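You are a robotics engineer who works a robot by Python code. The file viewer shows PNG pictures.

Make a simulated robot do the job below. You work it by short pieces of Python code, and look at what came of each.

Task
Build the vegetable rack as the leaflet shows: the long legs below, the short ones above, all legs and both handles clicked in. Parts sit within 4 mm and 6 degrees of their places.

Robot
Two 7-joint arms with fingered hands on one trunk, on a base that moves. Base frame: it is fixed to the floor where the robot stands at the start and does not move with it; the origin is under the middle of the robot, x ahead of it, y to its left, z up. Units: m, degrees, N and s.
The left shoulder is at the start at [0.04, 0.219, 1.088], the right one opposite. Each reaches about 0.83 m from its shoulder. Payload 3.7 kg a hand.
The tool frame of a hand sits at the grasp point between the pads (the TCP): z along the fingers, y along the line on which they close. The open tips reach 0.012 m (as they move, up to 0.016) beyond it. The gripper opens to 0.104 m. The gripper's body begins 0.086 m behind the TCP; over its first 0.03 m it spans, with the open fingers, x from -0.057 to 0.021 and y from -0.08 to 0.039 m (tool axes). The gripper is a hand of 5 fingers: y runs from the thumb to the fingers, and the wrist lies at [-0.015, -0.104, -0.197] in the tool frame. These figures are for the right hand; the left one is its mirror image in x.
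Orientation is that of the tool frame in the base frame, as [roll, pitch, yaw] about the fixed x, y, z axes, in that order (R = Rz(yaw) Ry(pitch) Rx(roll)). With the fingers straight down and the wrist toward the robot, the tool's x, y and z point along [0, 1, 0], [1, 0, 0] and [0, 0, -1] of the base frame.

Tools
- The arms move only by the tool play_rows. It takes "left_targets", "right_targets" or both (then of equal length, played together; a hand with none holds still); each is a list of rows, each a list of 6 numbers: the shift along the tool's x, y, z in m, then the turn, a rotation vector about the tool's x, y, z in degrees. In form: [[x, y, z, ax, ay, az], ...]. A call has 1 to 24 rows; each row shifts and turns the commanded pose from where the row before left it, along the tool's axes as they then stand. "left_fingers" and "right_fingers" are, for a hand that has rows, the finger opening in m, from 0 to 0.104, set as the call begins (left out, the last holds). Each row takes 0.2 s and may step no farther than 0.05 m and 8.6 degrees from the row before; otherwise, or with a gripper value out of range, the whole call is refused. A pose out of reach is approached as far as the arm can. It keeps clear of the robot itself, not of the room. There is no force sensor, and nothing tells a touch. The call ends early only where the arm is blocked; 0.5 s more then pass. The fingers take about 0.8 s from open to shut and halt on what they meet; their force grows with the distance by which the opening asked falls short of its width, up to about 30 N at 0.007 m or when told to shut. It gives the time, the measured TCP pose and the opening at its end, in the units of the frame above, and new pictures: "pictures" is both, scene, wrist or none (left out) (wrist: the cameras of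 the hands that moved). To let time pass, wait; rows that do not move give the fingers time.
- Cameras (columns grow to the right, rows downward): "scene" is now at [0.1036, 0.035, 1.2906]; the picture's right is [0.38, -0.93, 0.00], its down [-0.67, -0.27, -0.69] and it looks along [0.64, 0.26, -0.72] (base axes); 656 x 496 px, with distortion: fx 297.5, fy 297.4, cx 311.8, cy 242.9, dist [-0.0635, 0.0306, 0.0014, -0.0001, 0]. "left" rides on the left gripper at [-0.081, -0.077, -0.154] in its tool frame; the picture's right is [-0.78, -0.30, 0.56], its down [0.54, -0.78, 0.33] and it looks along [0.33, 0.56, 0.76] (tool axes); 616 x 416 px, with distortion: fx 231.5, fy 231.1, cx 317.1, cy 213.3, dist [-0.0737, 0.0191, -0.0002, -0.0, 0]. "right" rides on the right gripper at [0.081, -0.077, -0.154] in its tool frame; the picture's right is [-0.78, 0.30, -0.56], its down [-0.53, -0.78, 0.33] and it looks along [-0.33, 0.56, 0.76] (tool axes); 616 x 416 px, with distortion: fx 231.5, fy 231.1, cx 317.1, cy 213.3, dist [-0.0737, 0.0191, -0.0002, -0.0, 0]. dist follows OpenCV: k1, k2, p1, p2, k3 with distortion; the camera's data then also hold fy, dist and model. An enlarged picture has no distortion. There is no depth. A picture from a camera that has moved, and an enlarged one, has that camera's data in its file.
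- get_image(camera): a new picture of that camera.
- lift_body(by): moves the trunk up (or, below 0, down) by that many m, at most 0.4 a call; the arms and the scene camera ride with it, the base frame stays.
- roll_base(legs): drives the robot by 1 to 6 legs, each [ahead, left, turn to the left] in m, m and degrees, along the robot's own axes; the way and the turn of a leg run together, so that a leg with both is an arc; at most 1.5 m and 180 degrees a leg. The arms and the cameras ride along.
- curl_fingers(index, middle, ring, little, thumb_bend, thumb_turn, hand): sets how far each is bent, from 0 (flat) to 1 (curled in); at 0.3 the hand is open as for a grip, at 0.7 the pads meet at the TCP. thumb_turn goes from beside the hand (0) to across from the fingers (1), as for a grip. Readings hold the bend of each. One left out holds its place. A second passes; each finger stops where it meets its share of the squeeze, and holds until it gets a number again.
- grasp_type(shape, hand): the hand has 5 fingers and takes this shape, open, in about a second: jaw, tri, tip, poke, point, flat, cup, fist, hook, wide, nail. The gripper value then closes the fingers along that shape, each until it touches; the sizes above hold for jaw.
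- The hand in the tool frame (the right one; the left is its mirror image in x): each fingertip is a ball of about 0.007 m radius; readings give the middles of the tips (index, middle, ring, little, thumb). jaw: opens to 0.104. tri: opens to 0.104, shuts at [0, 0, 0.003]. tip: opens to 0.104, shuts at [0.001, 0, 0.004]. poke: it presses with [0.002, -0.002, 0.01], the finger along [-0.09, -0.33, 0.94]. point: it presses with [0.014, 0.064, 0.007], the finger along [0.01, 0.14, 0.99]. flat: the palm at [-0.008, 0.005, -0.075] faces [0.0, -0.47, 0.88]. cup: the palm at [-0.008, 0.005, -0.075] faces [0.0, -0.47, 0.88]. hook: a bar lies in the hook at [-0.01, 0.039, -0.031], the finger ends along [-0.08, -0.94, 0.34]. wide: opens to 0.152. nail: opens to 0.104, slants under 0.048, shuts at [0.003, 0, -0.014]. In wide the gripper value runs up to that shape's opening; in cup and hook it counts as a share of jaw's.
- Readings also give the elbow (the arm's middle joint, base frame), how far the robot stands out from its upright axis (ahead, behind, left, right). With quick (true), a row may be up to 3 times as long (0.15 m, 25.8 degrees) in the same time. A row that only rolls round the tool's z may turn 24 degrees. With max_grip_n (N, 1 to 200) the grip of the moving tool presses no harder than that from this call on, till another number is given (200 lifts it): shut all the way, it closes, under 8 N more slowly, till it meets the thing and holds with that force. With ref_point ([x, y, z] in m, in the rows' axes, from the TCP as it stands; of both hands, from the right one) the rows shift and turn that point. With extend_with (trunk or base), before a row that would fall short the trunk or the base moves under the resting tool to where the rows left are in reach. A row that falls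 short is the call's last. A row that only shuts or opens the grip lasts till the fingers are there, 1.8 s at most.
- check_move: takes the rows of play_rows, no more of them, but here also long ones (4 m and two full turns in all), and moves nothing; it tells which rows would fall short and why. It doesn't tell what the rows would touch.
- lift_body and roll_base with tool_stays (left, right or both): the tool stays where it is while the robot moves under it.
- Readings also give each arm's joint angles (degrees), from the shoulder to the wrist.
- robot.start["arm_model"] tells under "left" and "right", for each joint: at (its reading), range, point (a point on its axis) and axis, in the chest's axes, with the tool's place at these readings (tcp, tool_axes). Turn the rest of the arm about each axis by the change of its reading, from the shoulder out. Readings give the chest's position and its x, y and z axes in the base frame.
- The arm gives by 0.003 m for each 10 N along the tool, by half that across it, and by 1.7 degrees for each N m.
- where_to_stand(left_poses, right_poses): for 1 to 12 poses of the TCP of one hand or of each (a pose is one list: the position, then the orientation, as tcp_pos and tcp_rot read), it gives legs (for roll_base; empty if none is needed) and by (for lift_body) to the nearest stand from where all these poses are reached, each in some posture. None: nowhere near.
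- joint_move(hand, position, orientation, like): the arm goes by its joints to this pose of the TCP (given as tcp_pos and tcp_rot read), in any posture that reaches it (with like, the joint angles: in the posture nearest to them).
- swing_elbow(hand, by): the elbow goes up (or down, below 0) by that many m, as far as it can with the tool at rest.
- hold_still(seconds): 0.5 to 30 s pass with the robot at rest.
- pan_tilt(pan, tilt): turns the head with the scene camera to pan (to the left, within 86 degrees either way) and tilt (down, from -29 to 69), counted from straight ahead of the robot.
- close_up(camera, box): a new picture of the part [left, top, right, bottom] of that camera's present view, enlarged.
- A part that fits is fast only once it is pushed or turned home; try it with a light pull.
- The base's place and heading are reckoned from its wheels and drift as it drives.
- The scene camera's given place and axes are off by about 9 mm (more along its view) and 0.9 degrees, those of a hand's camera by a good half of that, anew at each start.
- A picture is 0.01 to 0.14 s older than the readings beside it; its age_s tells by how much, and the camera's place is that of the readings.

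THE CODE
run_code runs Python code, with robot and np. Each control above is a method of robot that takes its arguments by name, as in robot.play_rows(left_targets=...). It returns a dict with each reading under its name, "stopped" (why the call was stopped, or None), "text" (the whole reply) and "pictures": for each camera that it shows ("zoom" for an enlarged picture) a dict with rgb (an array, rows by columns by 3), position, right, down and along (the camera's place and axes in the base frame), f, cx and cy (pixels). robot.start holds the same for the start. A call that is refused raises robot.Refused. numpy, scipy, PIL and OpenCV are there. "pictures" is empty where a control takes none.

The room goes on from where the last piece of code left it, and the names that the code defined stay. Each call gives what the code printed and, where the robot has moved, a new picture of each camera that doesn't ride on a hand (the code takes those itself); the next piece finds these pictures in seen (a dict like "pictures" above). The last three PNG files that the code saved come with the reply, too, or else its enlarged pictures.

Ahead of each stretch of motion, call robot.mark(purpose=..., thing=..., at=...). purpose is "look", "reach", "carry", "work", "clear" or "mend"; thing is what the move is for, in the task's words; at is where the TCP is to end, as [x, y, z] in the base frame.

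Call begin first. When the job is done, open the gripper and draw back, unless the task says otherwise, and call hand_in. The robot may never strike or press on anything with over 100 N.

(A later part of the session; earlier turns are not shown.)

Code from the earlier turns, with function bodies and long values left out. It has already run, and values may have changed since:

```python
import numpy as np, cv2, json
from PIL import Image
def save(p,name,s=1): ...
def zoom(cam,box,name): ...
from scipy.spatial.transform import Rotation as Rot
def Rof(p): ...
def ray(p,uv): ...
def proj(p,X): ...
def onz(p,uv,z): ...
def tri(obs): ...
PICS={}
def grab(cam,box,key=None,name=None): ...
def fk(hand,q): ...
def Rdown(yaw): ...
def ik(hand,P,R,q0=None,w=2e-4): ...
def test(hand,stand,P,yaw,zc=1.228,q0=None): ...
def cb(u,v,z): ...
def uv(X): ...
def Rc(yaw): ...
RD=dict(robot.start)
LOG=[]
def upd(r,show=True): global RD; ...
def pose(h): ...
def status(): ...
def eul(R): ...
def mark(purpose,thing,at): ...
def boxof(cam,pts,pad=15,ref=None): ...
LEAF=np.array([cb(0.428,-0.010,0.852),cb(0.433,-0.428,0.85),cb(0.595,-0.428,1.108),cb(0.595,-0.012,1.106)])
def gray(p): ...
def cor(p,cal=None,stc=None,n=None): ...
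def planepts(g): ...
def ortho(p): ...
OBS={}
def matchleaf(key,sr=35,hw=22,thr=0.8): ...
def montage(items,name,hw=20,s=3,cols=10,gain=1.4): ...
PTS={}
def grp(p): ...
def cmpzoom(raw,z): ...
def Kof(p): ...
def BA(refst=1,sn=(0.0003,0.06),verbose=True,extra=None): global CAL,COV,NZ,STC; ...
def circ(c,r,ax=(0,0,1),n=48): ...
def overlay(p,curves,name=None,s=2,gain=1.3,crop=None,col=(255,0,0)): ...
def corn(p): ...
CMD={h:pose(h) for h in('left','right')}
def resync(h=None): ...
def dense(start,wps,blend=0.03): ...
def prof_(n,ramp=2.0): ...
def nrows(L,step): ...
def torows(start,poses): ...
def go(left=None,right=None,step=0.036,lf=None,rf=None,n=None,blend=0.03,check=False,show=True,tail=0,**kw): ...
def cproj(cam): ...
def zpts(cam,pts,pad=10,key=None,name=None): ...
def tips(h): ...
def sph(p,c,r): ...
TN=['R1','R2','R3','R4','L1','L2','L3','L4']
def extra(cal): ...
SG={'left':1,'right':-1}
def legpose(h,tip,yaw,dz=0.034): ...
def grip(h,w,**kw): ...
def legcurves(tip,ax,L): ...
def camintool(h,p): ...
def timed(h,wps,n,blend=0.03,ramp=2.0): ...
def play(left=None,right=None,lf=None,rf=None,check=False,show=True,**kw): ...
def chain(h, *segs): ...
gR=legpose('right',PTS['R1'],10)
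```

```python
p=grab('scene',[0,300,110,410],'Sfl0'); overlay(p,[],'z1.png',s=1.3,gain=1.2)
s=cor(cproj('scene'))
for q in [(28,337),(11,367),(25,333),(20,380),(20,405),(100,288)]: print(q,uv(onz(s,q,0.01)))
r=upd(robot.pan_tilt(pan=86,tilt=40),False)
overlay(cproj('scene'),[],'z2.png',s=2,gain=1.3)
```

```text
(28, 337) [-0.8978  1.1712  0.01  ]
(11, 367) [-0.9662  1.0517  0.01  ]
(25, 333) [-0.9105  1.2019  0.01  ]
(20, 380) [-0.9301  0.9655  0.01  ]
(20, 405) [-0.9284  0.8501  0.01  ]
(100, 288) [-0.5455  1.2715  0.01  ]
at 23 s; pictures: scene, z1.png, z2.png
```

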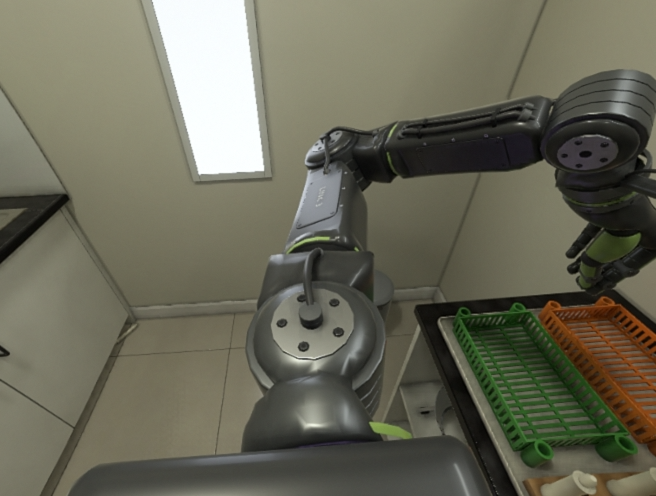

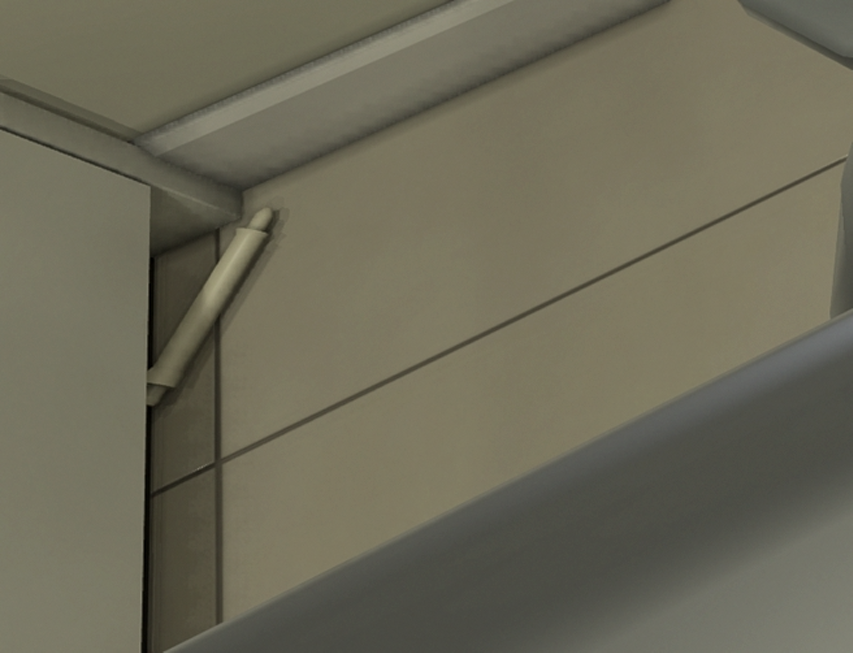

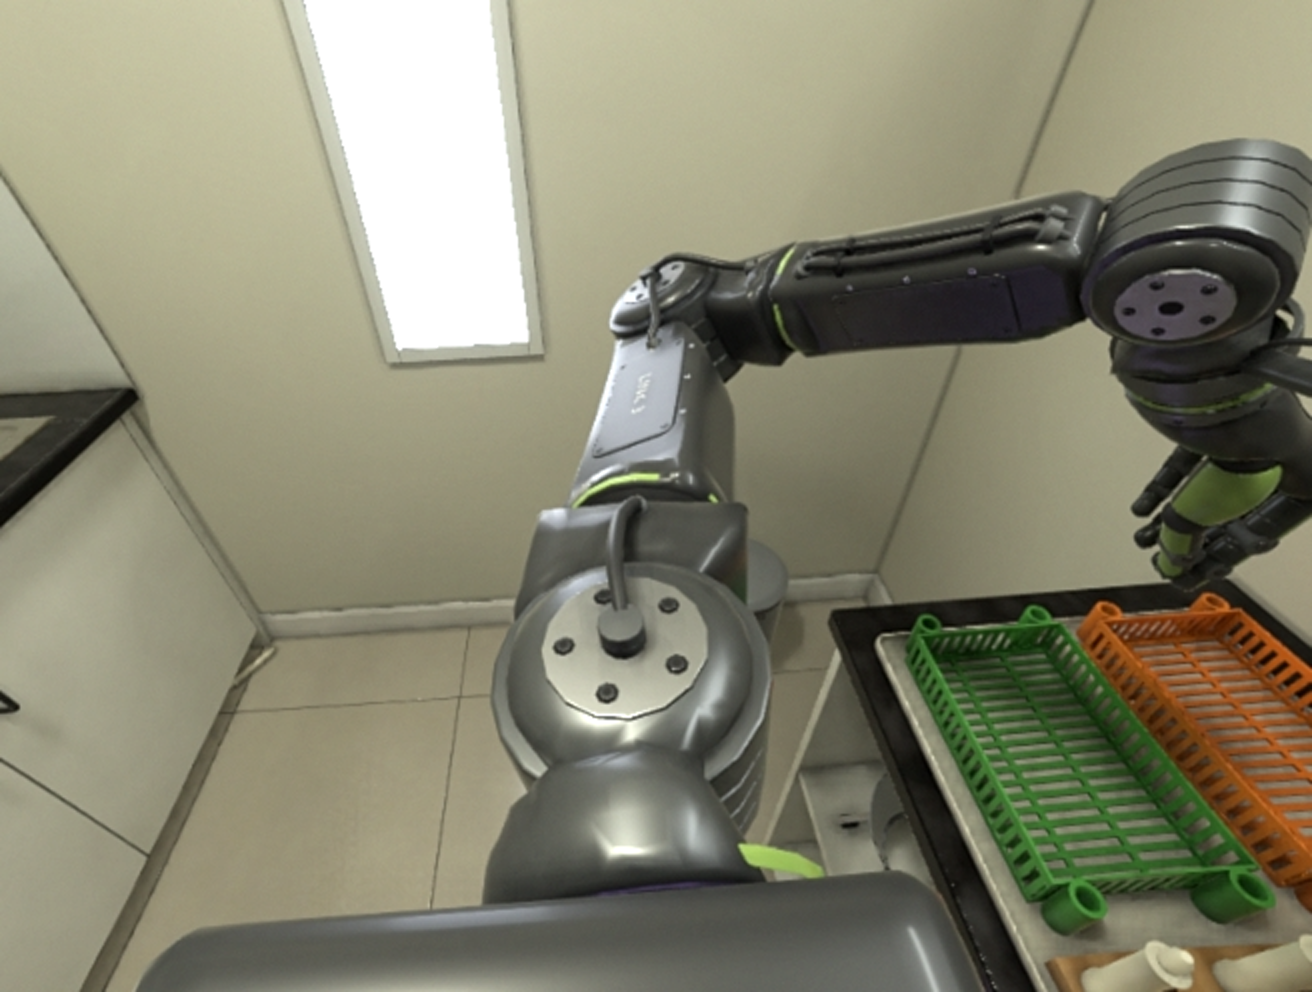

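```python
p=grab('scene',[85,285,185,375],'Sfl1'); overlay(p,[],'z1.png',s=1.5,gain=1.4)
p0=cor(PICS['Sfl0']); p1=cor(p)
for nm,q,z in [('tip near wall',(266,212),0.0117),('shoulder',(252,232),0.0117),('shoulder2',(162,378),0.0117),('tip2',(149,402),0.0117),('corner floor',(243,192),0),('panel foot',(241,219),0),('panel foot back',(150,257),0),('tile',(218,462),0),('skirt',(660,3),0)]:
    print(nm,uv(onz(p0,np.array(q)/1.3,z)))
s=cor(cproj('scene'))
print('top corner',[uv(onz(s,(68,195),z)) for z in (0.85,0.9,0.95)],[uv(onz(s,(0,255),z)) for z in (0.85,0.9,0.95)])
print('door bottom',[uv(onz(s,(129,313),z)) for z in (0.08,0.1,0.12)],[uv(onz(s,(73,427),z)) for z in (0.08,0.1,0.12)])
for zc in (0.765,):
  for h in('left',):
    for P in [(0.2,0.35,0.012),(0.25,0.35,0.012),(0.3,0.35,0.012),(0.05,0.5,0.012)]:
        d=np.array(P)-[0.04,0.219,zc]; print(P,np.linalg.norm(d))
r=robot.where_to_stand(left_poses=[[*map(float,cb(-0.90,1.15,0.02)),*eul(Rc(135)@Rot.from_euler('x',35,degrees=True).as_matrix())]]);print(r['text'])
r=robot.where_to_stand(right_poses=[[*map(float,cb(-0.90,1.15,0.02)),*eul(Rc(135)@Rot.from_euler('x',15,degrees=True).as_matrix())]]);print(r['text'])
```

```text
tip near wall [-0.8945  1.179   0.0117]
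shoulder [-0.9049  1.1659  0.0117]
shoulder2 [-0.968   1.0701  0.0117]
tip2 [-0.9766  1.0545  0.0117]
corner floor [-0.9195  1.218   0.    ]
panel foot [-0.9211  1.1924  0.    ]
panel foot back [-0.9871  1.1951  0.    ]
tile [-0.938   0.9836  0.    ]
skirt [-0.5901  1.2213  0.    ]
top corner [array([-0.866 ,  1.2067,  0.85  ]), array([-0.7878,  1.1128,  0.9   ]), array([-0.7096,  1.0188,  0.95  ])] [array([-0.8702,  0.8383,  0.85  ]), array([-0.7916,  0.7755,  0.9   ]), array([-0.713 ,  0.7126,  0.95  ])]
door bottom [array([-0.9223,  1.1993,  0.08  ]), array([-0.9079,  1.1831,  0.1   ]), array([-0.8934,  1.1669,  0.12  ])] [array([-0.9284,  0.6113,  0.08  ]), array([-0.9139,  0.6037,  0.1   ]), array([-0.8994,  0.5961,  0.12  ])]
(0.2, 0.35, 0.012) 0.7808777112967177
(0.25, 0.35, 0.012) 0.7926348465718625
(0.3, 0.35, 0.012) 0.8073227359612759
(0.05, 0.5, 0.012) 0.8037847970694644
legs: None
by: None
legs: None
by: None
at 23 s; pictures: scene, z1.png
```

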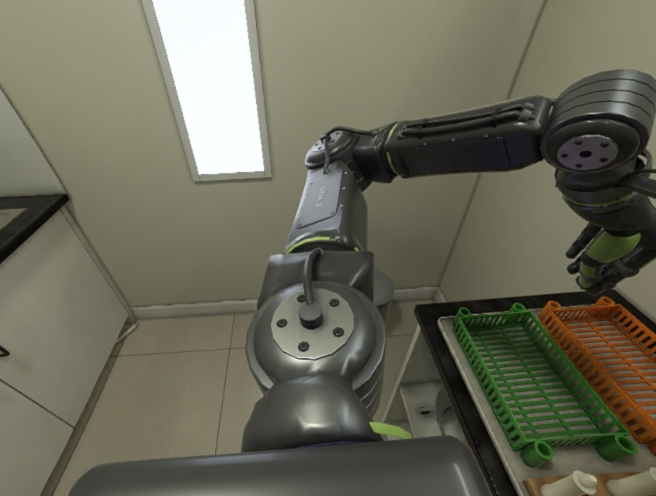

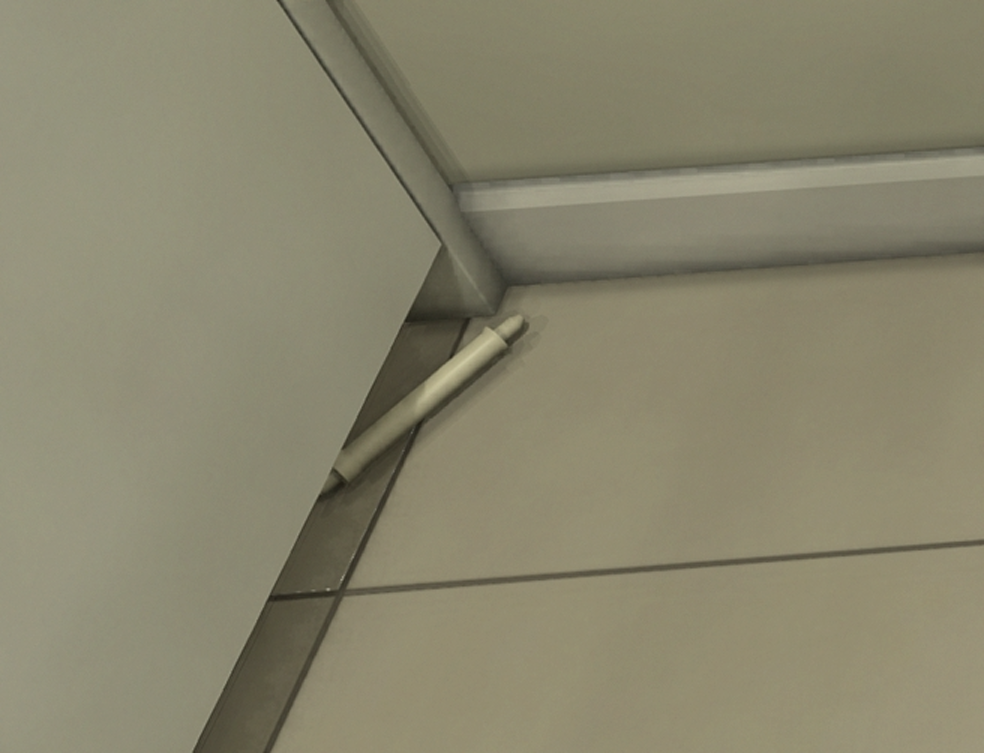

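```python
def Rx(a): return Rot.from_euler('x',a,degrees=True).as_matrix()
def Ry(a): return Rot.from_euler('y',a,degrees=True).as_matrix()
def Rz(a): return Rot.from_euler('z',a,degrees=True).as_matrix()
for z in (0.012,0.05,0.1,0.2,0.3):
    for a in (0,15):
        r=robot.where_to_stand(left_poses=[[*map(float,cb(0.0,0.55,z)),*eul(Rc(90)@Rx(a))]]);print(z,a,r['text'].replace('\n',' '))
print(RD['trunk travel left (down, up)'],RD['chest position'],RD['stands out'])
```

```text
0.012 0 legs: None by: None
0.012 15 legs: None by: None
0.05 0 legs: None by: None
0.05 15 legs: [[-0.075, 0.15, 0.0]] by: -0.4
0.1 0 legs: [[-0.075, 0.15, 0.0]] by: -0.4
0.1 15 legs: [[-0.075, 0.225, 0.0]] by: -0.4
0.2 0 legs: [] by: -0.4
0.2 15 legs: [[0.0, 0.075, 0.0]] by: -0.4
0.3 0 legs: [] by: -0.3
0.3 15 legs: [] by: -0.4
[-0.463, 0.009] [0.0312, 0.0087, 1.2257] [0.45, 0.295, 0.602, 0.277]
at 23 s; pictures: scene
```

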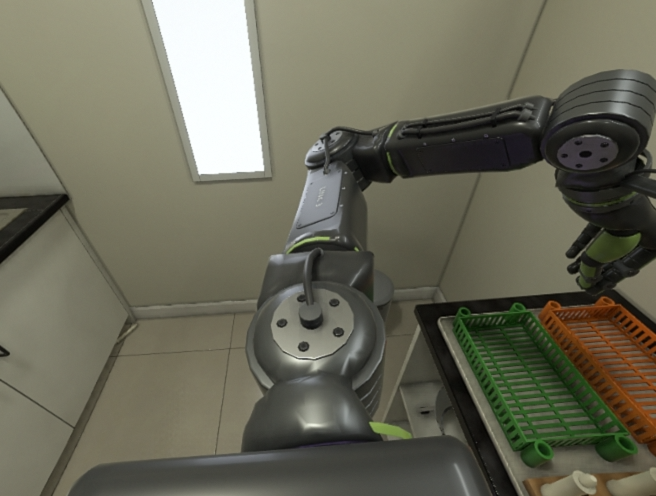

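```python
mark('reach','long leg',gR[0])
r=upd(robot.pan_tilt(pan=10,tilt=52),False)
T5=['R1','R2','R3','L1','L3','L4','gFR','gBR','oFR']
p=zpts('right',[PTS[n] for n in T5],12,'R5legs'); pc=cor(p)
pred={n:proj(pc,PTS[n])[0] for n in T5}
montage([(p,q,n) for n,q in pred.items()],'z1.png',hw=20,s=4,cols=5,gain=1.4)
zpts('right',LEAF,0,'R5leaf'); matchleaf('R5leaf')
T=tips('right'); l=zpts('right',T,25,'R5tips'); overlay(cor(l),[sph(cor(l),t,0.007) for t in T],'z2.png',s=1.5,gain=2.0)
print(RD['right_fingertips'])
```

```text
R5leaf 11 shift [-16.8 -12.5]
[[0.0061, 0.0283, 0.004], [-0.0111, 0.0283, 0.0044], [-0.0269, 0.0292, 0.0001], [-0.042, 0.0315, -0.0121], [-0.0003, -0.0287, 0.0031]]
at 25 s; pictures: scene, z1.png, z2.png
```

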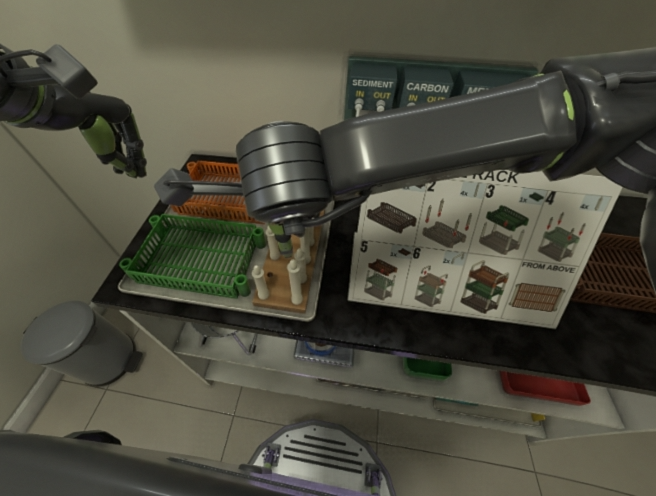

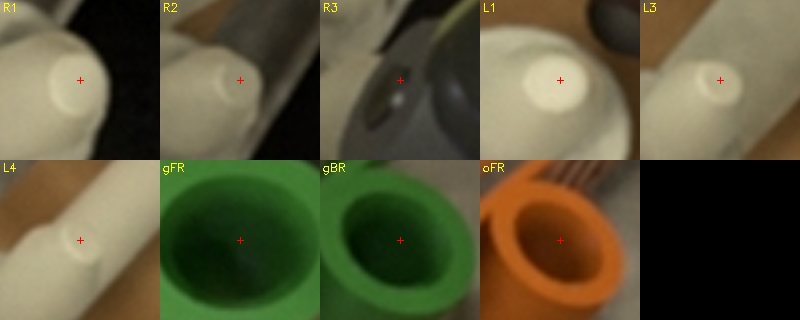

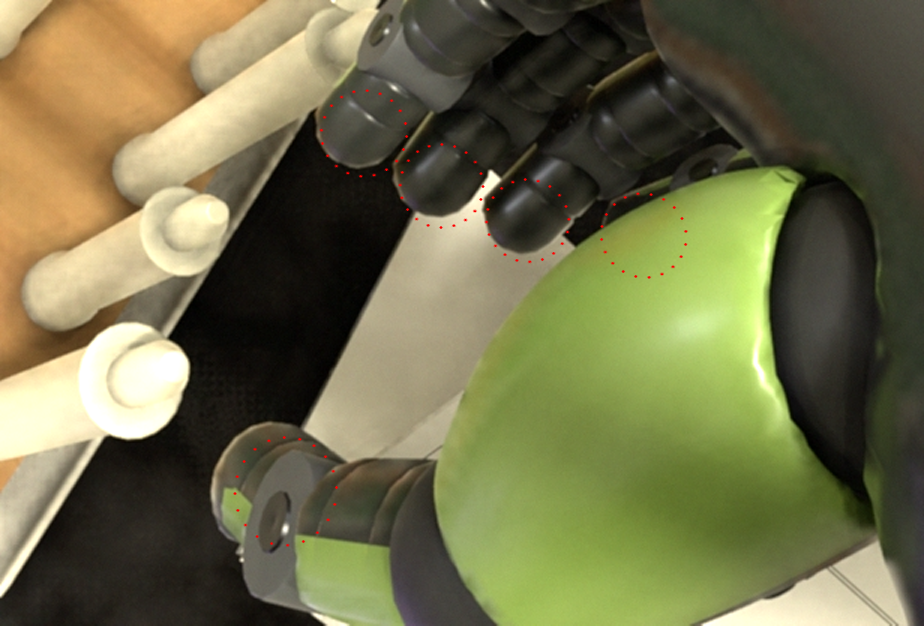

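```python
off=dict(R1=(-.7,1),R2=(-1.2,.7),L1=(-1.2,.8),L3=(-.3,.7),L4=(0,.7),gFR=(-.3,.7),gBR=(-.7,0),oFR=(-.3,.7))
for n,d in off.items(): OBS[('R5legs',n)]=pred[n]+d
BA(extra=extra,sn=(0.0005,0.1),verbose=False)
for n in TN: print(n,uv(PTS[n]))
gR=legpose('right',PTS['R1'],10,dz=0.035)
play(right=chain('right',([(gR[0]+[0,0,0.05],gR[1]),gR],6)))
T=tips('right'); zb=boxof('right',np.r_[T,[gR[0]-[0,0,0.13]],[gR[0]+[0,0,0.04]]],20,ref=cor(cproj('right')))
a=grab('right',zb,'R6open'); overlay(cor(a),legcurves(PTS['R1'],[0,0,1],0.12),'z1.png',s=1.5,gain=1.8)
grip('right',0.0,max_grip_n=6)
b=grab('right',zb,'R6shut'); overlay(cor(b),legcurves(PTS['R1'],[0,0,1],0.12),'z2.png',s=1.5,gain=1.8)
print(RD['right_bend'])
```

```text
scene [ 1.4 -4.8 -1.9] [ 0.52 -0.61  0.42] sd [0.7 0.9 1.2] [0.09 0.08 0.1 ]
left [-3.  -2.1 11.1] [-0.29  0.12  0.18] sd [0.6 0.6 1.3] [0.11 0.09 0.1 ]
right [ 1.3 -0.4  8.9] [0.15 0.46 0.29] sd [0.8 0.9 1.1] [0.11 0.1  0.1 ]
{0: ([0.7, -1.0], 0.13)} cost 123.61272499924638 722
R1 [0.4135 0.0917 1.0143]
R2 [0.4637 0.0917 0.9792]
R3 [0.5133 0.0916 1.015 ]
R4 [0.5633 0.0916 0.9801]
L1 [0.4135 0.1619 0.9794]
L2 [0.4636 0.1618 1.0149]
L3 [0.5137 0.1621 0.9795]
L4 [0.5631 0.162  1.0151]
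t 27.2 base [0.0263, 0.0016, 22.9] chest z 1.2257
  left uvz [0.431  0.3185 1.1602] rot [-0.3 -0.1  0.2] w 0.0001 q [ 96  82 -66 127  82 -87  45] elb [0.13 0.52 1.24]
  right uvz [0.4129 0.092  0.9803] rot [0.2 0.1 9.8] w 0.0434 q [  98    1 -105  112 -126   82  -72] elb [ 0.38 -0.21  1.26]
   right meas-cmd uvz mm [-0.3 -1.7  1. ] deg [ 0.18  0.13 -0.2 ]
right w 0.0121 tips [[0.0058, 0.013, 0.0046], [-0.0115, 0.0096, 0.0042], [-0.0278, 0.005, 0.0013], [-0.0425, 0.0074, -0.0116], [0.0004, -0.0166, 0.0036]] meas-cmd [-0.5 -1.9  0.5] t 29.1
[0.66, 0.67, 0.7, 0.7, 0.63, 1.0]
at 29 s; pictures: scene, z1.png, z2.png
```

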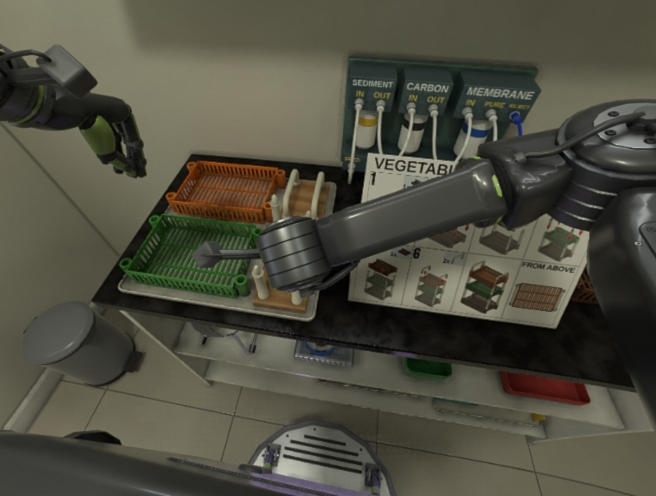

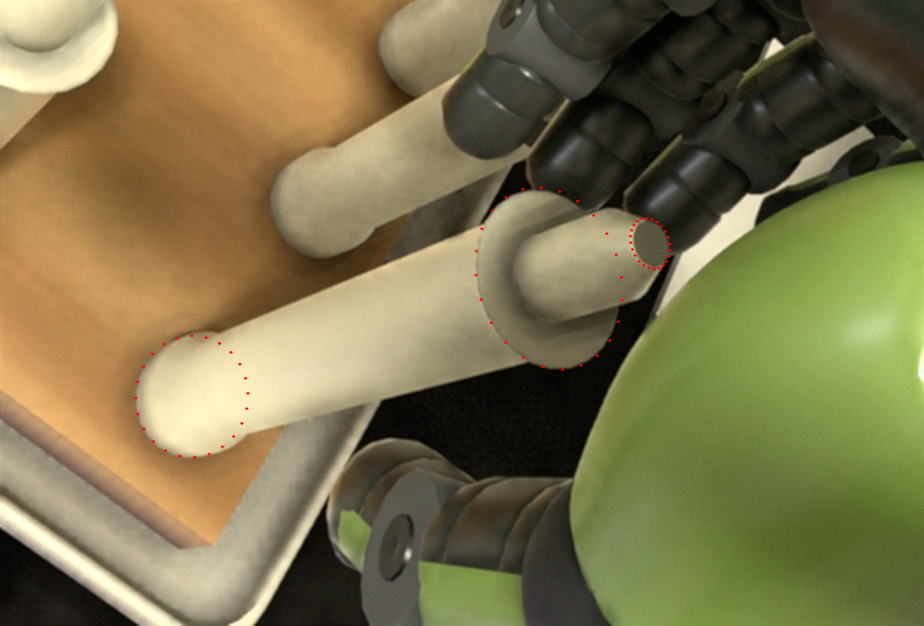

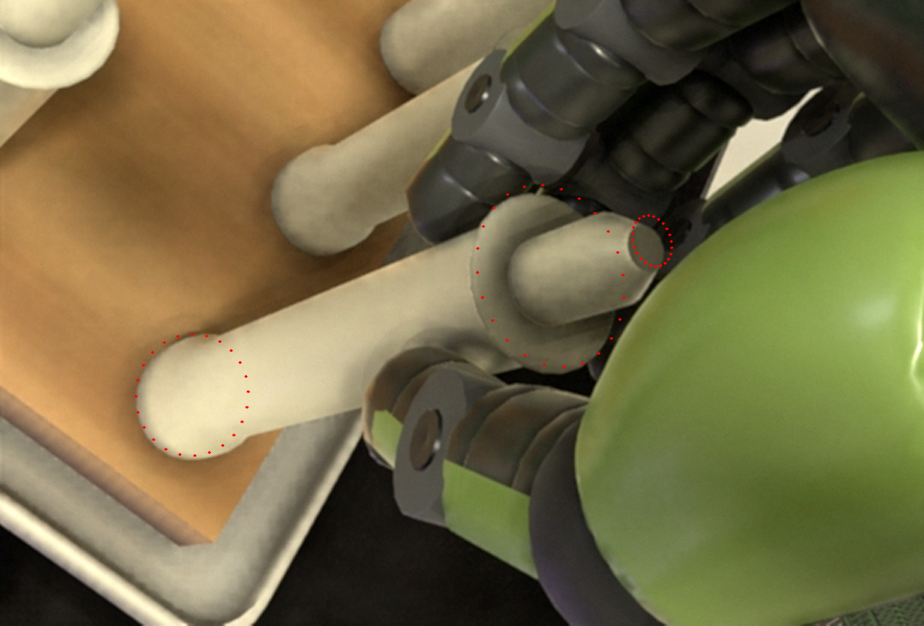

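```python
mark('carry','long leg',cb(0.645,-0.467,1.0))
p0=CMD['right'][0]
play(right=chain('right',([(p0+[0,0,0.028],)],5)))
print(RD['right_fingertips'],RD['right_bend'])
b=grab('right',zb,'R7'); overlay(cor(b),legcurves(PTS['R1']+[0,0,0.028],[0,0,1],0.12),'z1.png',s=1.5,gain=1.8)
s=zpts('scene',[PTS['R1']+[0,0,0.03],PTS['R1']-[0,0,0.15]],15,'S7'); overlay(s,[],'z2.png',s=1.3,gain=1.4)
```

```text
t 30.6 base [0.0263, 0.0016, 22.9] chest z 1.2257
  left uvz [0.4311 0.3186 1.1602] rot [-0.3 -0.1  0.2] w 0.0001 q [ 96  82 -66 127  82 -87  45] elb [0.13 0.52 1.24]
  right uvz [0.4124 0.0913 1.0077] rot [0.2 0.1 9.8] w 0.0113 q [ 100    2 -102  112 -122   83  -74] elb [ 0.38 -0.22  1.28]
   right meas-cmd uvz mm [-0.8 -2.3  0.4] deg [ 0.18  0.13 -0.2 ]
[[0.0053, 0.0116, 0.0041], [-0.0115, 0.0096, 0.0042], [-0.0278, 0.005, 0.0013], [-0.0425, 0.0074, -0.0116], [0.0004, -0.0166, 0.0036]] [0.66, 0.67, 0.7, 0.7, 0.64, 1.0]
at 31 s; pictures: scene, z1.png, z2.png
```

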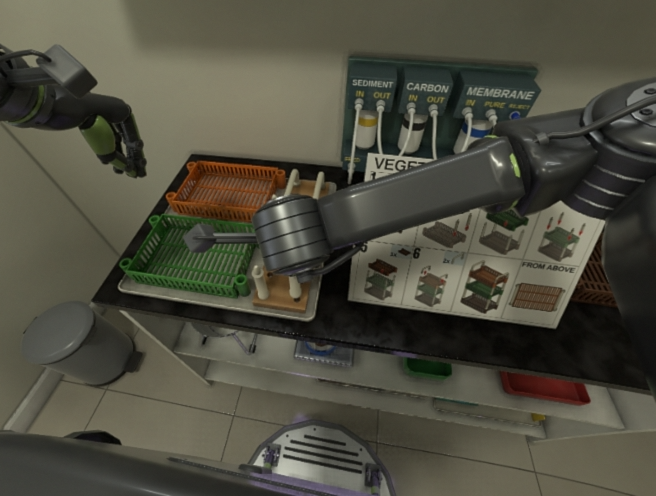

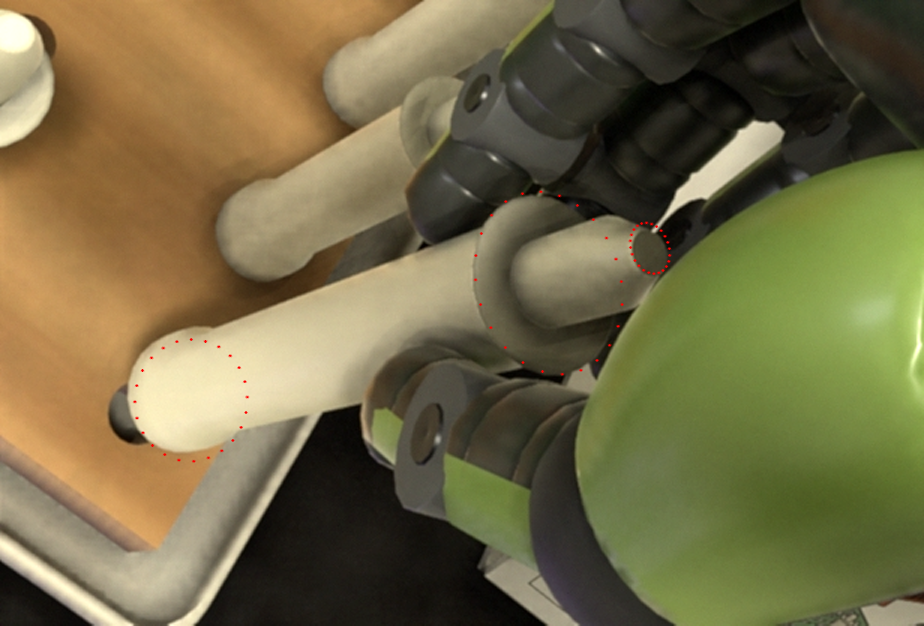

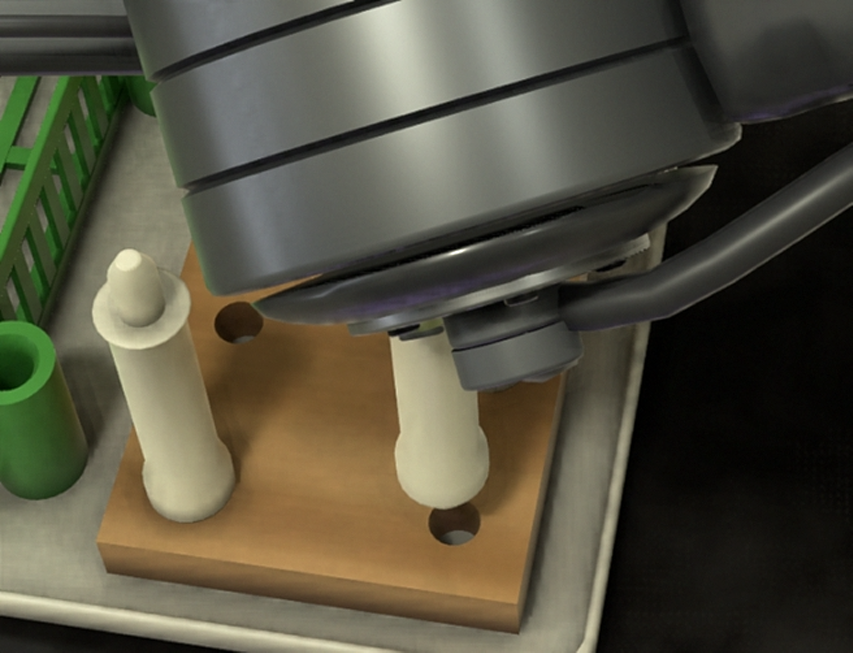

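```python
def legpose(h,tip,yaw,dz=0.035,dx=0.0005):
    R=Rc(yaw); return np.array(tip)-[0,0,dz]-R[:,0]*SG[h]*dx,R
gL=legpose('left',PTS['L4'],0)
mark('reach','long leg',gL[0])
p0=CMD['right'][0]
Rp=chain('right',([(p0+[0,0,0.06],),(cb(0.41,-0.20,1.16),Rc(15))],13,0.05))
Lp=chain('left',4,([(gL[0]+[0,0,0.11],gL[1]),gL],13,0.06))
play(Lp,Rp,lf=0.042)
print(RD['right_fingertips'],RD['right_bend'])
T=tips('left'); zbl=boxof('left',np.r_[T,[gL[0]-[0,0,0.13]],[gL[0]+[0,0,0.04]]],20,ref=cor(cproj('left')))
a=grab('left',zbl,'L8open'); overlay(cor(a),legcurves(PTS['L4'],[0,0,1],0.12),'z1.png',s=1.3,gain=1.8)
P,R=pose('right'); b=grab('right',zb,'R8'); overlay(cor(b),legcurves(P+R@[0,0,-0.0345],-R[:,2],0.12),'z2.png',s=1.3,gain=1.8)
s=zpts('left',[P+R@[0,0,-0.04],P+R@[0,0,0.13]],8,'L8R'); overlay(s,[],'z3.png',s=1.3,gain=1.4)
P,R=pose('left'); print('leg in tool',R.T@(PTS['L4']-P))
```

```text
t 35.0 base [0.0263, 0.0016, 22.9] chest z 1.2235
  left uvz [0.5623 0.1605 0.9793] rot [-0.2 -0.1  0.2] w 0.0407 q [ 79  47 -85 109  48 -74  68] elb [0.3  0.43 1.18]
  right uvz [ 0.4101 -0.2012  1.16  ] rot [ 0.3 -0.2 15.1] w 0.0112 q [ 114   65  -84  134  -94   80 -124] elb [ 0.2  -0.51  1.29]
   left meas-cmd uvz mm [-0.8 -1.  -0.8] deg [-0.2 -0.1  0.2]
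   right meas-cmd uvz mm [ 0.1 -1.2  0. ] deg [ 0.34 -0.12  0.1 ]
[[0.0053, 0.0116, 0.0041], [-0.0115, 0.0096, 0.0042], [-0.0278, 0.005, 0.0013], [-0.0425, 0.0074, -0.0116], [0.0004, -0.0166, 0.0036]] [0.66, 0.67, 0.7, 0.7, 0.64, 1.0]
leg in tool [ 0.0014  0.0008 -0.0358]
at 35 s; pictures: scene, z1.png, z2.png, z3.png
```

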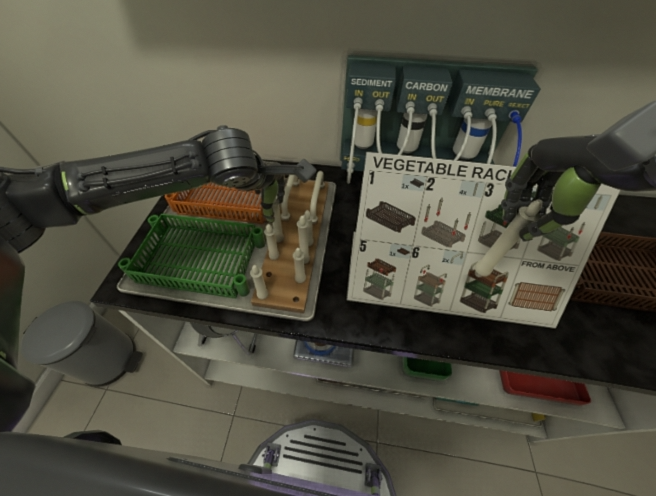

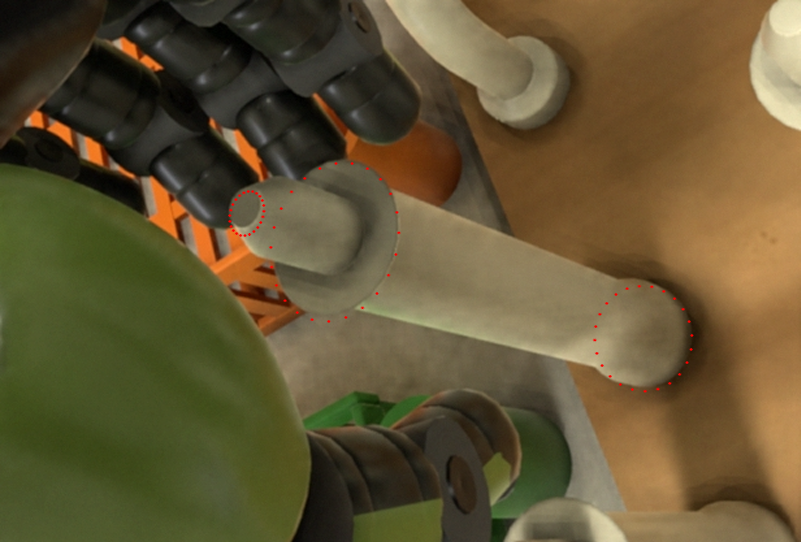

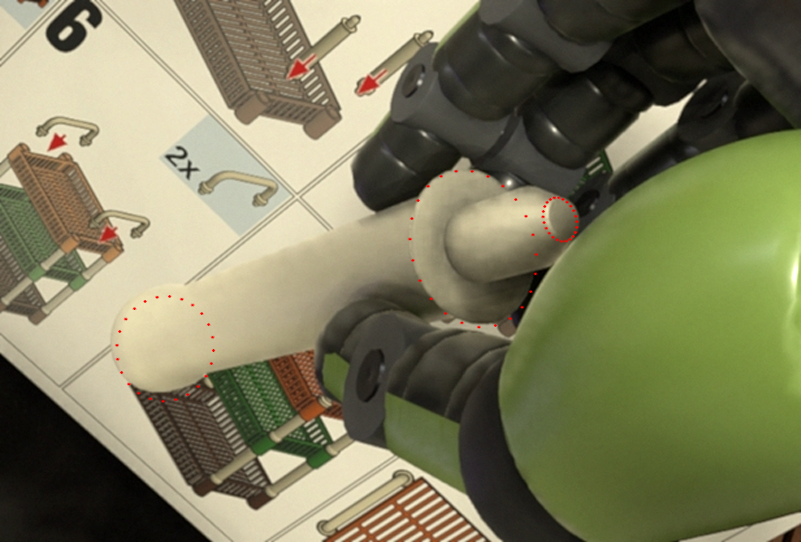

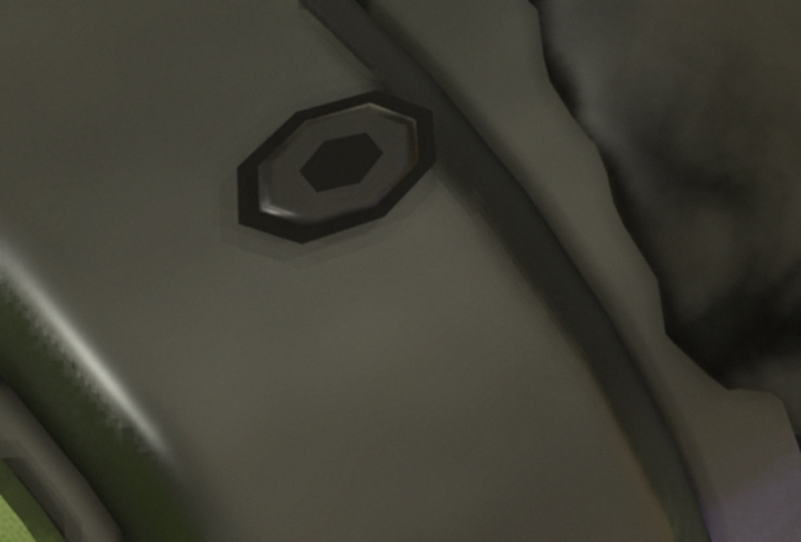

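```python
p0=CMD['left'][0]+CMD['left'][1]@[0.0012,0,0]
play(left=[(p0,CMD['left'][1])]*7,lf=0.0,max_grip_n=6,show=False)
print(RD['left_fingertips'],RD['left_bend'],RD['left_gripper_width'])
if 0.008<RD['left_gripper_width']<0.016:
    mark('carry','long leg',cb(0.52,-0.467,1.0))
    play(left=chain('left',([(p0+[0,0,0.028],)],5)))
    print(RD['left_fingertips'],RD['left_bend'])
P,R=pose('left'); a=grab('left',zbl,'L9'); overlay(cor(a),legcurves(P+R@[0,0,-0.0355],-R[:,2],0.12),'z1.png',s=1.3,gain=1.8)
```

```text
left meas-cmd uvz mm [-0.1 -0.2  0. ] deg [-0.2 -0.1  0.2]
[[-0.0062, 0.0124, 0.0036], [0.0101, 0.0066, 0.0043], [0.0283, 0.005, -0.0007], [0.0425, 0.0065, -0.0123], [0.0005, -0.0175, 0.0031]] [0.66, 0.7, 0.71, 0.71, 0.63, 1.0] 0.0105
t 38.3 base [0.0263, 0.0016, 22.9] chest z 1.2235
  left uvz [0.5635 0.1616 1.009 ] rot [-0.2 -0.1  0.2] w 0.0071 q [ 82  47 -83 109  52 -76  66] elb [0.3  0.43 1.19]
  right uvz [ 0.4101 -0.2012  1.16  ] rot [ 0.3 -0.2 15.1] w 0.0091 q [ 114   65  -84  134  -94   80 -124] elb [ 0.2  -0.51  1.29]
   left meas-cmd uvz mm [ 0.5 -1.1  0.9] deg [-0.2 -0.1  0.2]
[[-0.0062, 0.0124, 0.0036], [0.0116, 0.0062, 0.0039], [0.0281, 0.0021, 0.0002], [0.042, 0.0049, -0.0119], [-0.0003, -0.0171, 0.003]] [0.66, 0.7, 0.71, 0.71, 0.64, 1.0]
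at 38 s; pictures: scene, z1.png
```

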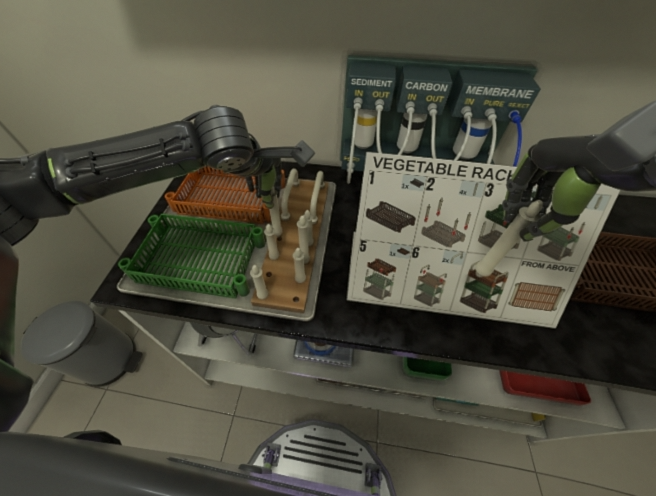

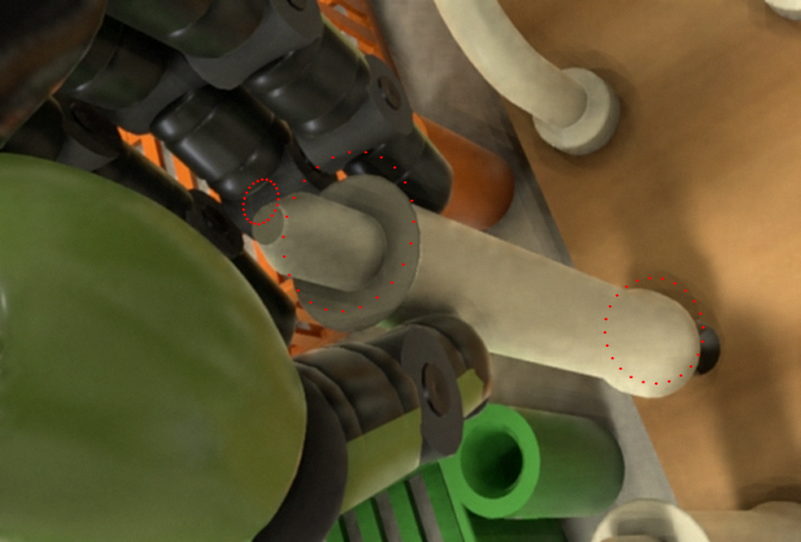

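```python
from scipy.ndimage import map_coordinates, gaussian_filter
def basis(ax):
    ax=np.array(ax,float);ax/=np.linalg.norm(ax);a=np.cross(ax,[0.8,0.6,0.013]);a/=np.linalg.norm(a);return ax,a,np.cross(ax,a)
def ringT(c,r,ax,n,ang=None):
    ax,a,b=basis(ax);t=np.linspace(0,2*np.pi,n,endpoint=False) if ang is None else ang
    e=np.outer(np.cos(t),a)+np.outer(np.sin(t),b); return c+r*e,np.cross(ax,e)
def arcT(c,r,ax,cam,n,half,near=True):
    ax,a,b=basis(ax); d=cam-c; t0=np.arctan2(d@b,d@a)+(0 if near else np.pi)
    return ringT(c,r,ax,n,t0+np.radians(np.linspace(-half,half,n)))
def silT(c0,c1,r,cam,n):
    ax=(c1-c0)/np.linalg.norm(c1-c0); d=cam-c0; d=d-ax*(d@ax); D=np.linalg.norm(d); d/=D; s=np.cross(ax,d); P=[];Tn=[]
    for sg in(1,-1):
        e=d*r/D+sg*s*np.sqrt(1-(r/D)**2); P.append(c0+np.outer(np.linspace(0,1,n),c1-c0)+r*e); Tn.append(np.tile(ax,(n,1)))
    return np.vstack(P),np.vstack(Tn)
def cat(parts): return np.vstack([p[0] for p in parts]),np.vstack([p[1] for p in parts])
RT=0.0097
def legmodel(tip,ax,L,cam,top=True,bottom=True):
    ax=np.array(ax)/np.linalg.norm(ax); parts=[silT(tip-ax*0.04,tip-ax*(L+0.005),RT,cam,16)]
    if top: parts+=[ringT(tip,0.003,ax,12),arcT(tip-ax*0.0195,0.0117,ax,cam,28,130),silT(tip-ax*0.008,tip-ax*0.016,0.0056,cam,3)]
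    if bottom: parts+=[arcT(tip-ax*(0.0195+L),0.0117,ax,cam,24,95)]
    return cat(parts)
def edgefit(pics,model,x0,sig,srs=(12,8,5,3,2.5),name=None,s=1.3,gain=1.6,verbose=True):
    x=np.array(x0,float); x0=x.copy(); sig=np.array(sig,float)
    ims=[gaussian_filter(np.sqrt(np.asarray(p['rgb']).astype(np.float32)+4),(0.8,0.8,0)) for p in pics]
    for sr in srs:
        data=[]
        for i,(p,im) in enumerate(zip(pics,ims)):
            X,T=model(x,p['position'],i); q=proj(p,X); t=proj(p,X+T*1e-4)-q; t/=np.linalg.norm(t,axis=1,keepdims=True)+1e-12; nrm=np.c_[-t[:,1],t[:,0]]
            ds=np.arange(-sr-1,sr+1.01,0.25); prof=0
            for off in(-1.5,0,1.5):
                S=q[:,None]+ds[None,:,None]*nrm[:,None]+off*t[:,None]
                prof=prof+np.stack([map_coordinates(im[...,c],[S[...,1],S[...,0]],order=1,mode='nearest') for c in range(3)],-1)/3
            g=np.linalg.norm(prof[:,8:]-prof[:,:-8],axis=-1); dd=ds[4:-4]
            gw=np.minimum(g,0.6*g+0.25)*np.exp(-0.5*(dd/(sr*0.8))**2); j=gw.argmax(1)
            for _ in range(6):
                jj=np.clip(j,1,len(dd)-2); ar=np.arange(len(j)); j=jj+np.stack([g[ar,jj-1],g[ar,jj],g[ar,jj+1]]).argmax(0)-1
            H,W=im.shape[:2]; gm=g[np.arange(len(j)),j]
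            ok=(gm>0.18)&(j>0)&(j<len(dd)-1)&(q[:,0]>3)&(q[:,0]<W-4)&(q[:,1]>3)&(q[:,1]<H-4)
            data.append((q+nrm*dd[j][:,None],nrm,ok))
        def res(x):
            return np.concatenate([(((proj(p,model(x,p['position'],i)[0])-e)*n).sum(1))[ok] for i,(p,(e,n,ok)) in enumerate(zip(pics,data))])
        for it in range(4):
            r=res(x); J=np.array([(res(x+np.eye(len(x))[k]*1e-6)-r)/1e-6 for k in range(len(x))]).T
            c=max(0.7,sr/3); w=1/(1+(r/c)**2)/1.5**2
            Hh=J.T@(J*w[:,None])+np.diag(1/sig**2); x=x-np.linalg.solve(Hh,J.T@(w*r)+(x-x0)/sig**2)
    r=res(x)
    if verbose: print('  fit: inliers %d of %d, med %.2f px'%((abs(r)<1.2).sum(),sum(len(d[2]) for d in data),np.median(abs(r))),'sd',np.round(np.sqrt(np.diag(np.linalg.inv(Hh)))*1e3,1))
    outs=[overlay(p,[model(x,p['position'],i)[0]],None,s=s,gain=gain) for i,p in enumerate(pics)]
    if name:
        h=min(o.shape[0] for o in outs); Image.fromarray(np.hstack([cv2.resize(o,(int(o.shape[1]*h/o.shape[0]),h),interpolation=cv2.INTER_AREA) for o in outs])).save(name)
    return x
MS={'left':[],'right':[]}
MIR=np.diag([-1,1,1.])
def addmount(h,p):
    t,R=camintool(h,p)
    if not any(np.allclose(t,a) for a,b in MS[h]): MS[h].append((t,R))
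def mount(h):
    o='right' if h=='left' else 'left'; S=MS[h]+[(MIR@t,MIR@R@MIR) for t,R in MS[o]]
    return np.mean([t for t,R in S],0),Rot.from_matrix([R for t,R in S]).mean().as_matrix()
def intool(p):
    t,R=mount(p['cam']); q=dict(p); q['position']=t; q['right'],q['down'],q['along']=R.T; return cor(q)
# mount samples from the pictures taken so far
for k,h,i in(('pl0','left',None),('pr0','right',None)):
    P=np.array(robot.start[h+'_tcp_pos']);R=Rot.from_euler('xyz',robot.start[h+'_tcp_rot'],degrees=True).as_matrix(); MS[h].append((R.T@(PICS[k]['position']-P),R.T@Rof(PICS[k])))
for k,p in PICS.items():
    if p['cam']!='scene' and p['st']==1:
        h=p['cam']; best=min(LOG,key=lambda L:np.linalg.norm(np.array(L[h+'_tcp_pos'])+Rot.from_euler('xyz',L[h+'_tcp_rot'],degrees=True).apply([-SG[h]*0.081,-0.077,-0.154])-p['position']))
        P=np.array(best[h+'_tcp_pos']);R=Rot.from_euler('xyz',best[h+'_tcp_rot'],degrees=True).as_matrix(); t=R.T@(p['position']-P)
        if not any(np.allclose(t,a) for a,b in MS[h]): MS[h].append((t,R.T@Rof(p)))
print(len(MS['left']),len(MS['right']),mount('right'),np.std([t for t,R in MS['left']],0))
def axof(x): return np.array([x[3],x[4],-1.])/np.linalg.norm([x[3],x[4],1])
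HELD={}
def inhand(h,L=0.12,p=None,x0=None,name=None):
    p=grab(h,zbl if h=='left' else zb) if p is None else p
    x0=HELD.get(h,[0,-0.001,-0.035,0,0]) if x0 is None else x0
    x=edgefit([intool(p)],lambda x,cam,i:legmodel(x[:3],axof(x),L,cam),x0,[.003,.003,.002,.05,.05],srs=(18,12,8,5,3,2.5),name=name)
    ax=axof(x); print(h,'tip',x[:3],'at pads',x[:3]-ax*(0.004-x[2]),'bottom',x[:3]-ax*(L+0.0195),'tilt',np.round(np.degrees(x[3:]),1)); return x
for k in('R6open','R6shut','R7','R8'): print(k,end=''); inhand('right',p=PICS[k])
HELD['right']=inhand('right',name='z1.png')
inhand('left',p=PICS['L8open']); HELD['left']=inhand('left',name='z2.png')
print(RD['right_fingertips'])
```

```text
8 7 (array([ 0.0818, -0.0771, -0.1541]), array([[-0.7757, -0.5352, -0.3344],
       [ 0.2964, -0.7768,  0.5557],
       [-0.5572,  0.3319,  0.7612]])) [0.001  0.0008 0.0008]
R6open  fit: inliers 88 of 102, med 0.35 px sd [0.3 0.3 0.6 1.9 1.7]
right tip [-0.0014  0.0006 -0.034 ] at pads [-0.0014  0.0005  0.004 ] bottom [-0.0015  0.0003  0.1055] tilt [0.1 0.1]
R6shut  fit: inliers 85 of 102, med 0.28 px sd [0.4 0.3 0.6 1.9 1.7]
right tip [-0.0006 -0.0005 -0.0342] at pads [-0.001  -0.0004  0.004 ] bottom [-0.0018 -0.0001  0.1053] tilt [ 0.5 -0.2]
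R7  fit: inliers 75 of 102, med 0.37 px sd [0.4 0.4 0.7 2.1 2. ]
right tip [-0.0009 -0.0014 -0.0354] at pads [-0.0004 -0.001   0.004 ] bottom [0.0009 0.0001 0.1041] tilt [-0.7 -0.6]
R8  fit: inliers 67 of 102, med 0.43 px sd [0.4 0.4 0.6 2.1 2. ]
right tip [-0.0014 -0.0005 -0.0342] at pads [-0.0009 -0.0003  0.004 ] bottom [0.0007 0.0002 0.1053] tilt [-0.9 -0.3]
  fit: inliers 67 of 102, med 0.52 px sd [0.4 0.4 0.6 2.  1.9]
right tip [-0.0016 -0.0009 -0.0335] at pads [-0.0014 -0.0006  0.004 ] bottom [-0.0007  0.0002  0.106 ] tilt [-0.4 -0.4]
  fit: inliers 85 of 102, med 0.31 px sd [0.4 0.3 0.6 2.  1.9]
left tip [ 0.0018  0.0027 -0.0339] at pads [0.0018 0.0026 0.004 ] bottom [0.0018 0.0024 0.1056] tilt [-0.   0.1]
  fit: inliers 85 of 102, med 0.21 px sd [0.3 0.3 0.6 1.8 1.7]
left tip [-0.0003 -0.0009 -0.0328] at pads [ 0.0001 -0.0008  0.004 ] bottom [ 0.0013 -0.0004  0.1067] tilt [-0.7 -0.2]
[[0.0053, 0.0117, 0.0043], [-0.0115, 0.0096, 0.0042], [-0.0278, 0.005, 0.0013], [-0.0431, 0.0072, -0.0117], [0.0004, -0.0166, 0.0036]]
at 38 s; pictures: z1.png, z2.png
```

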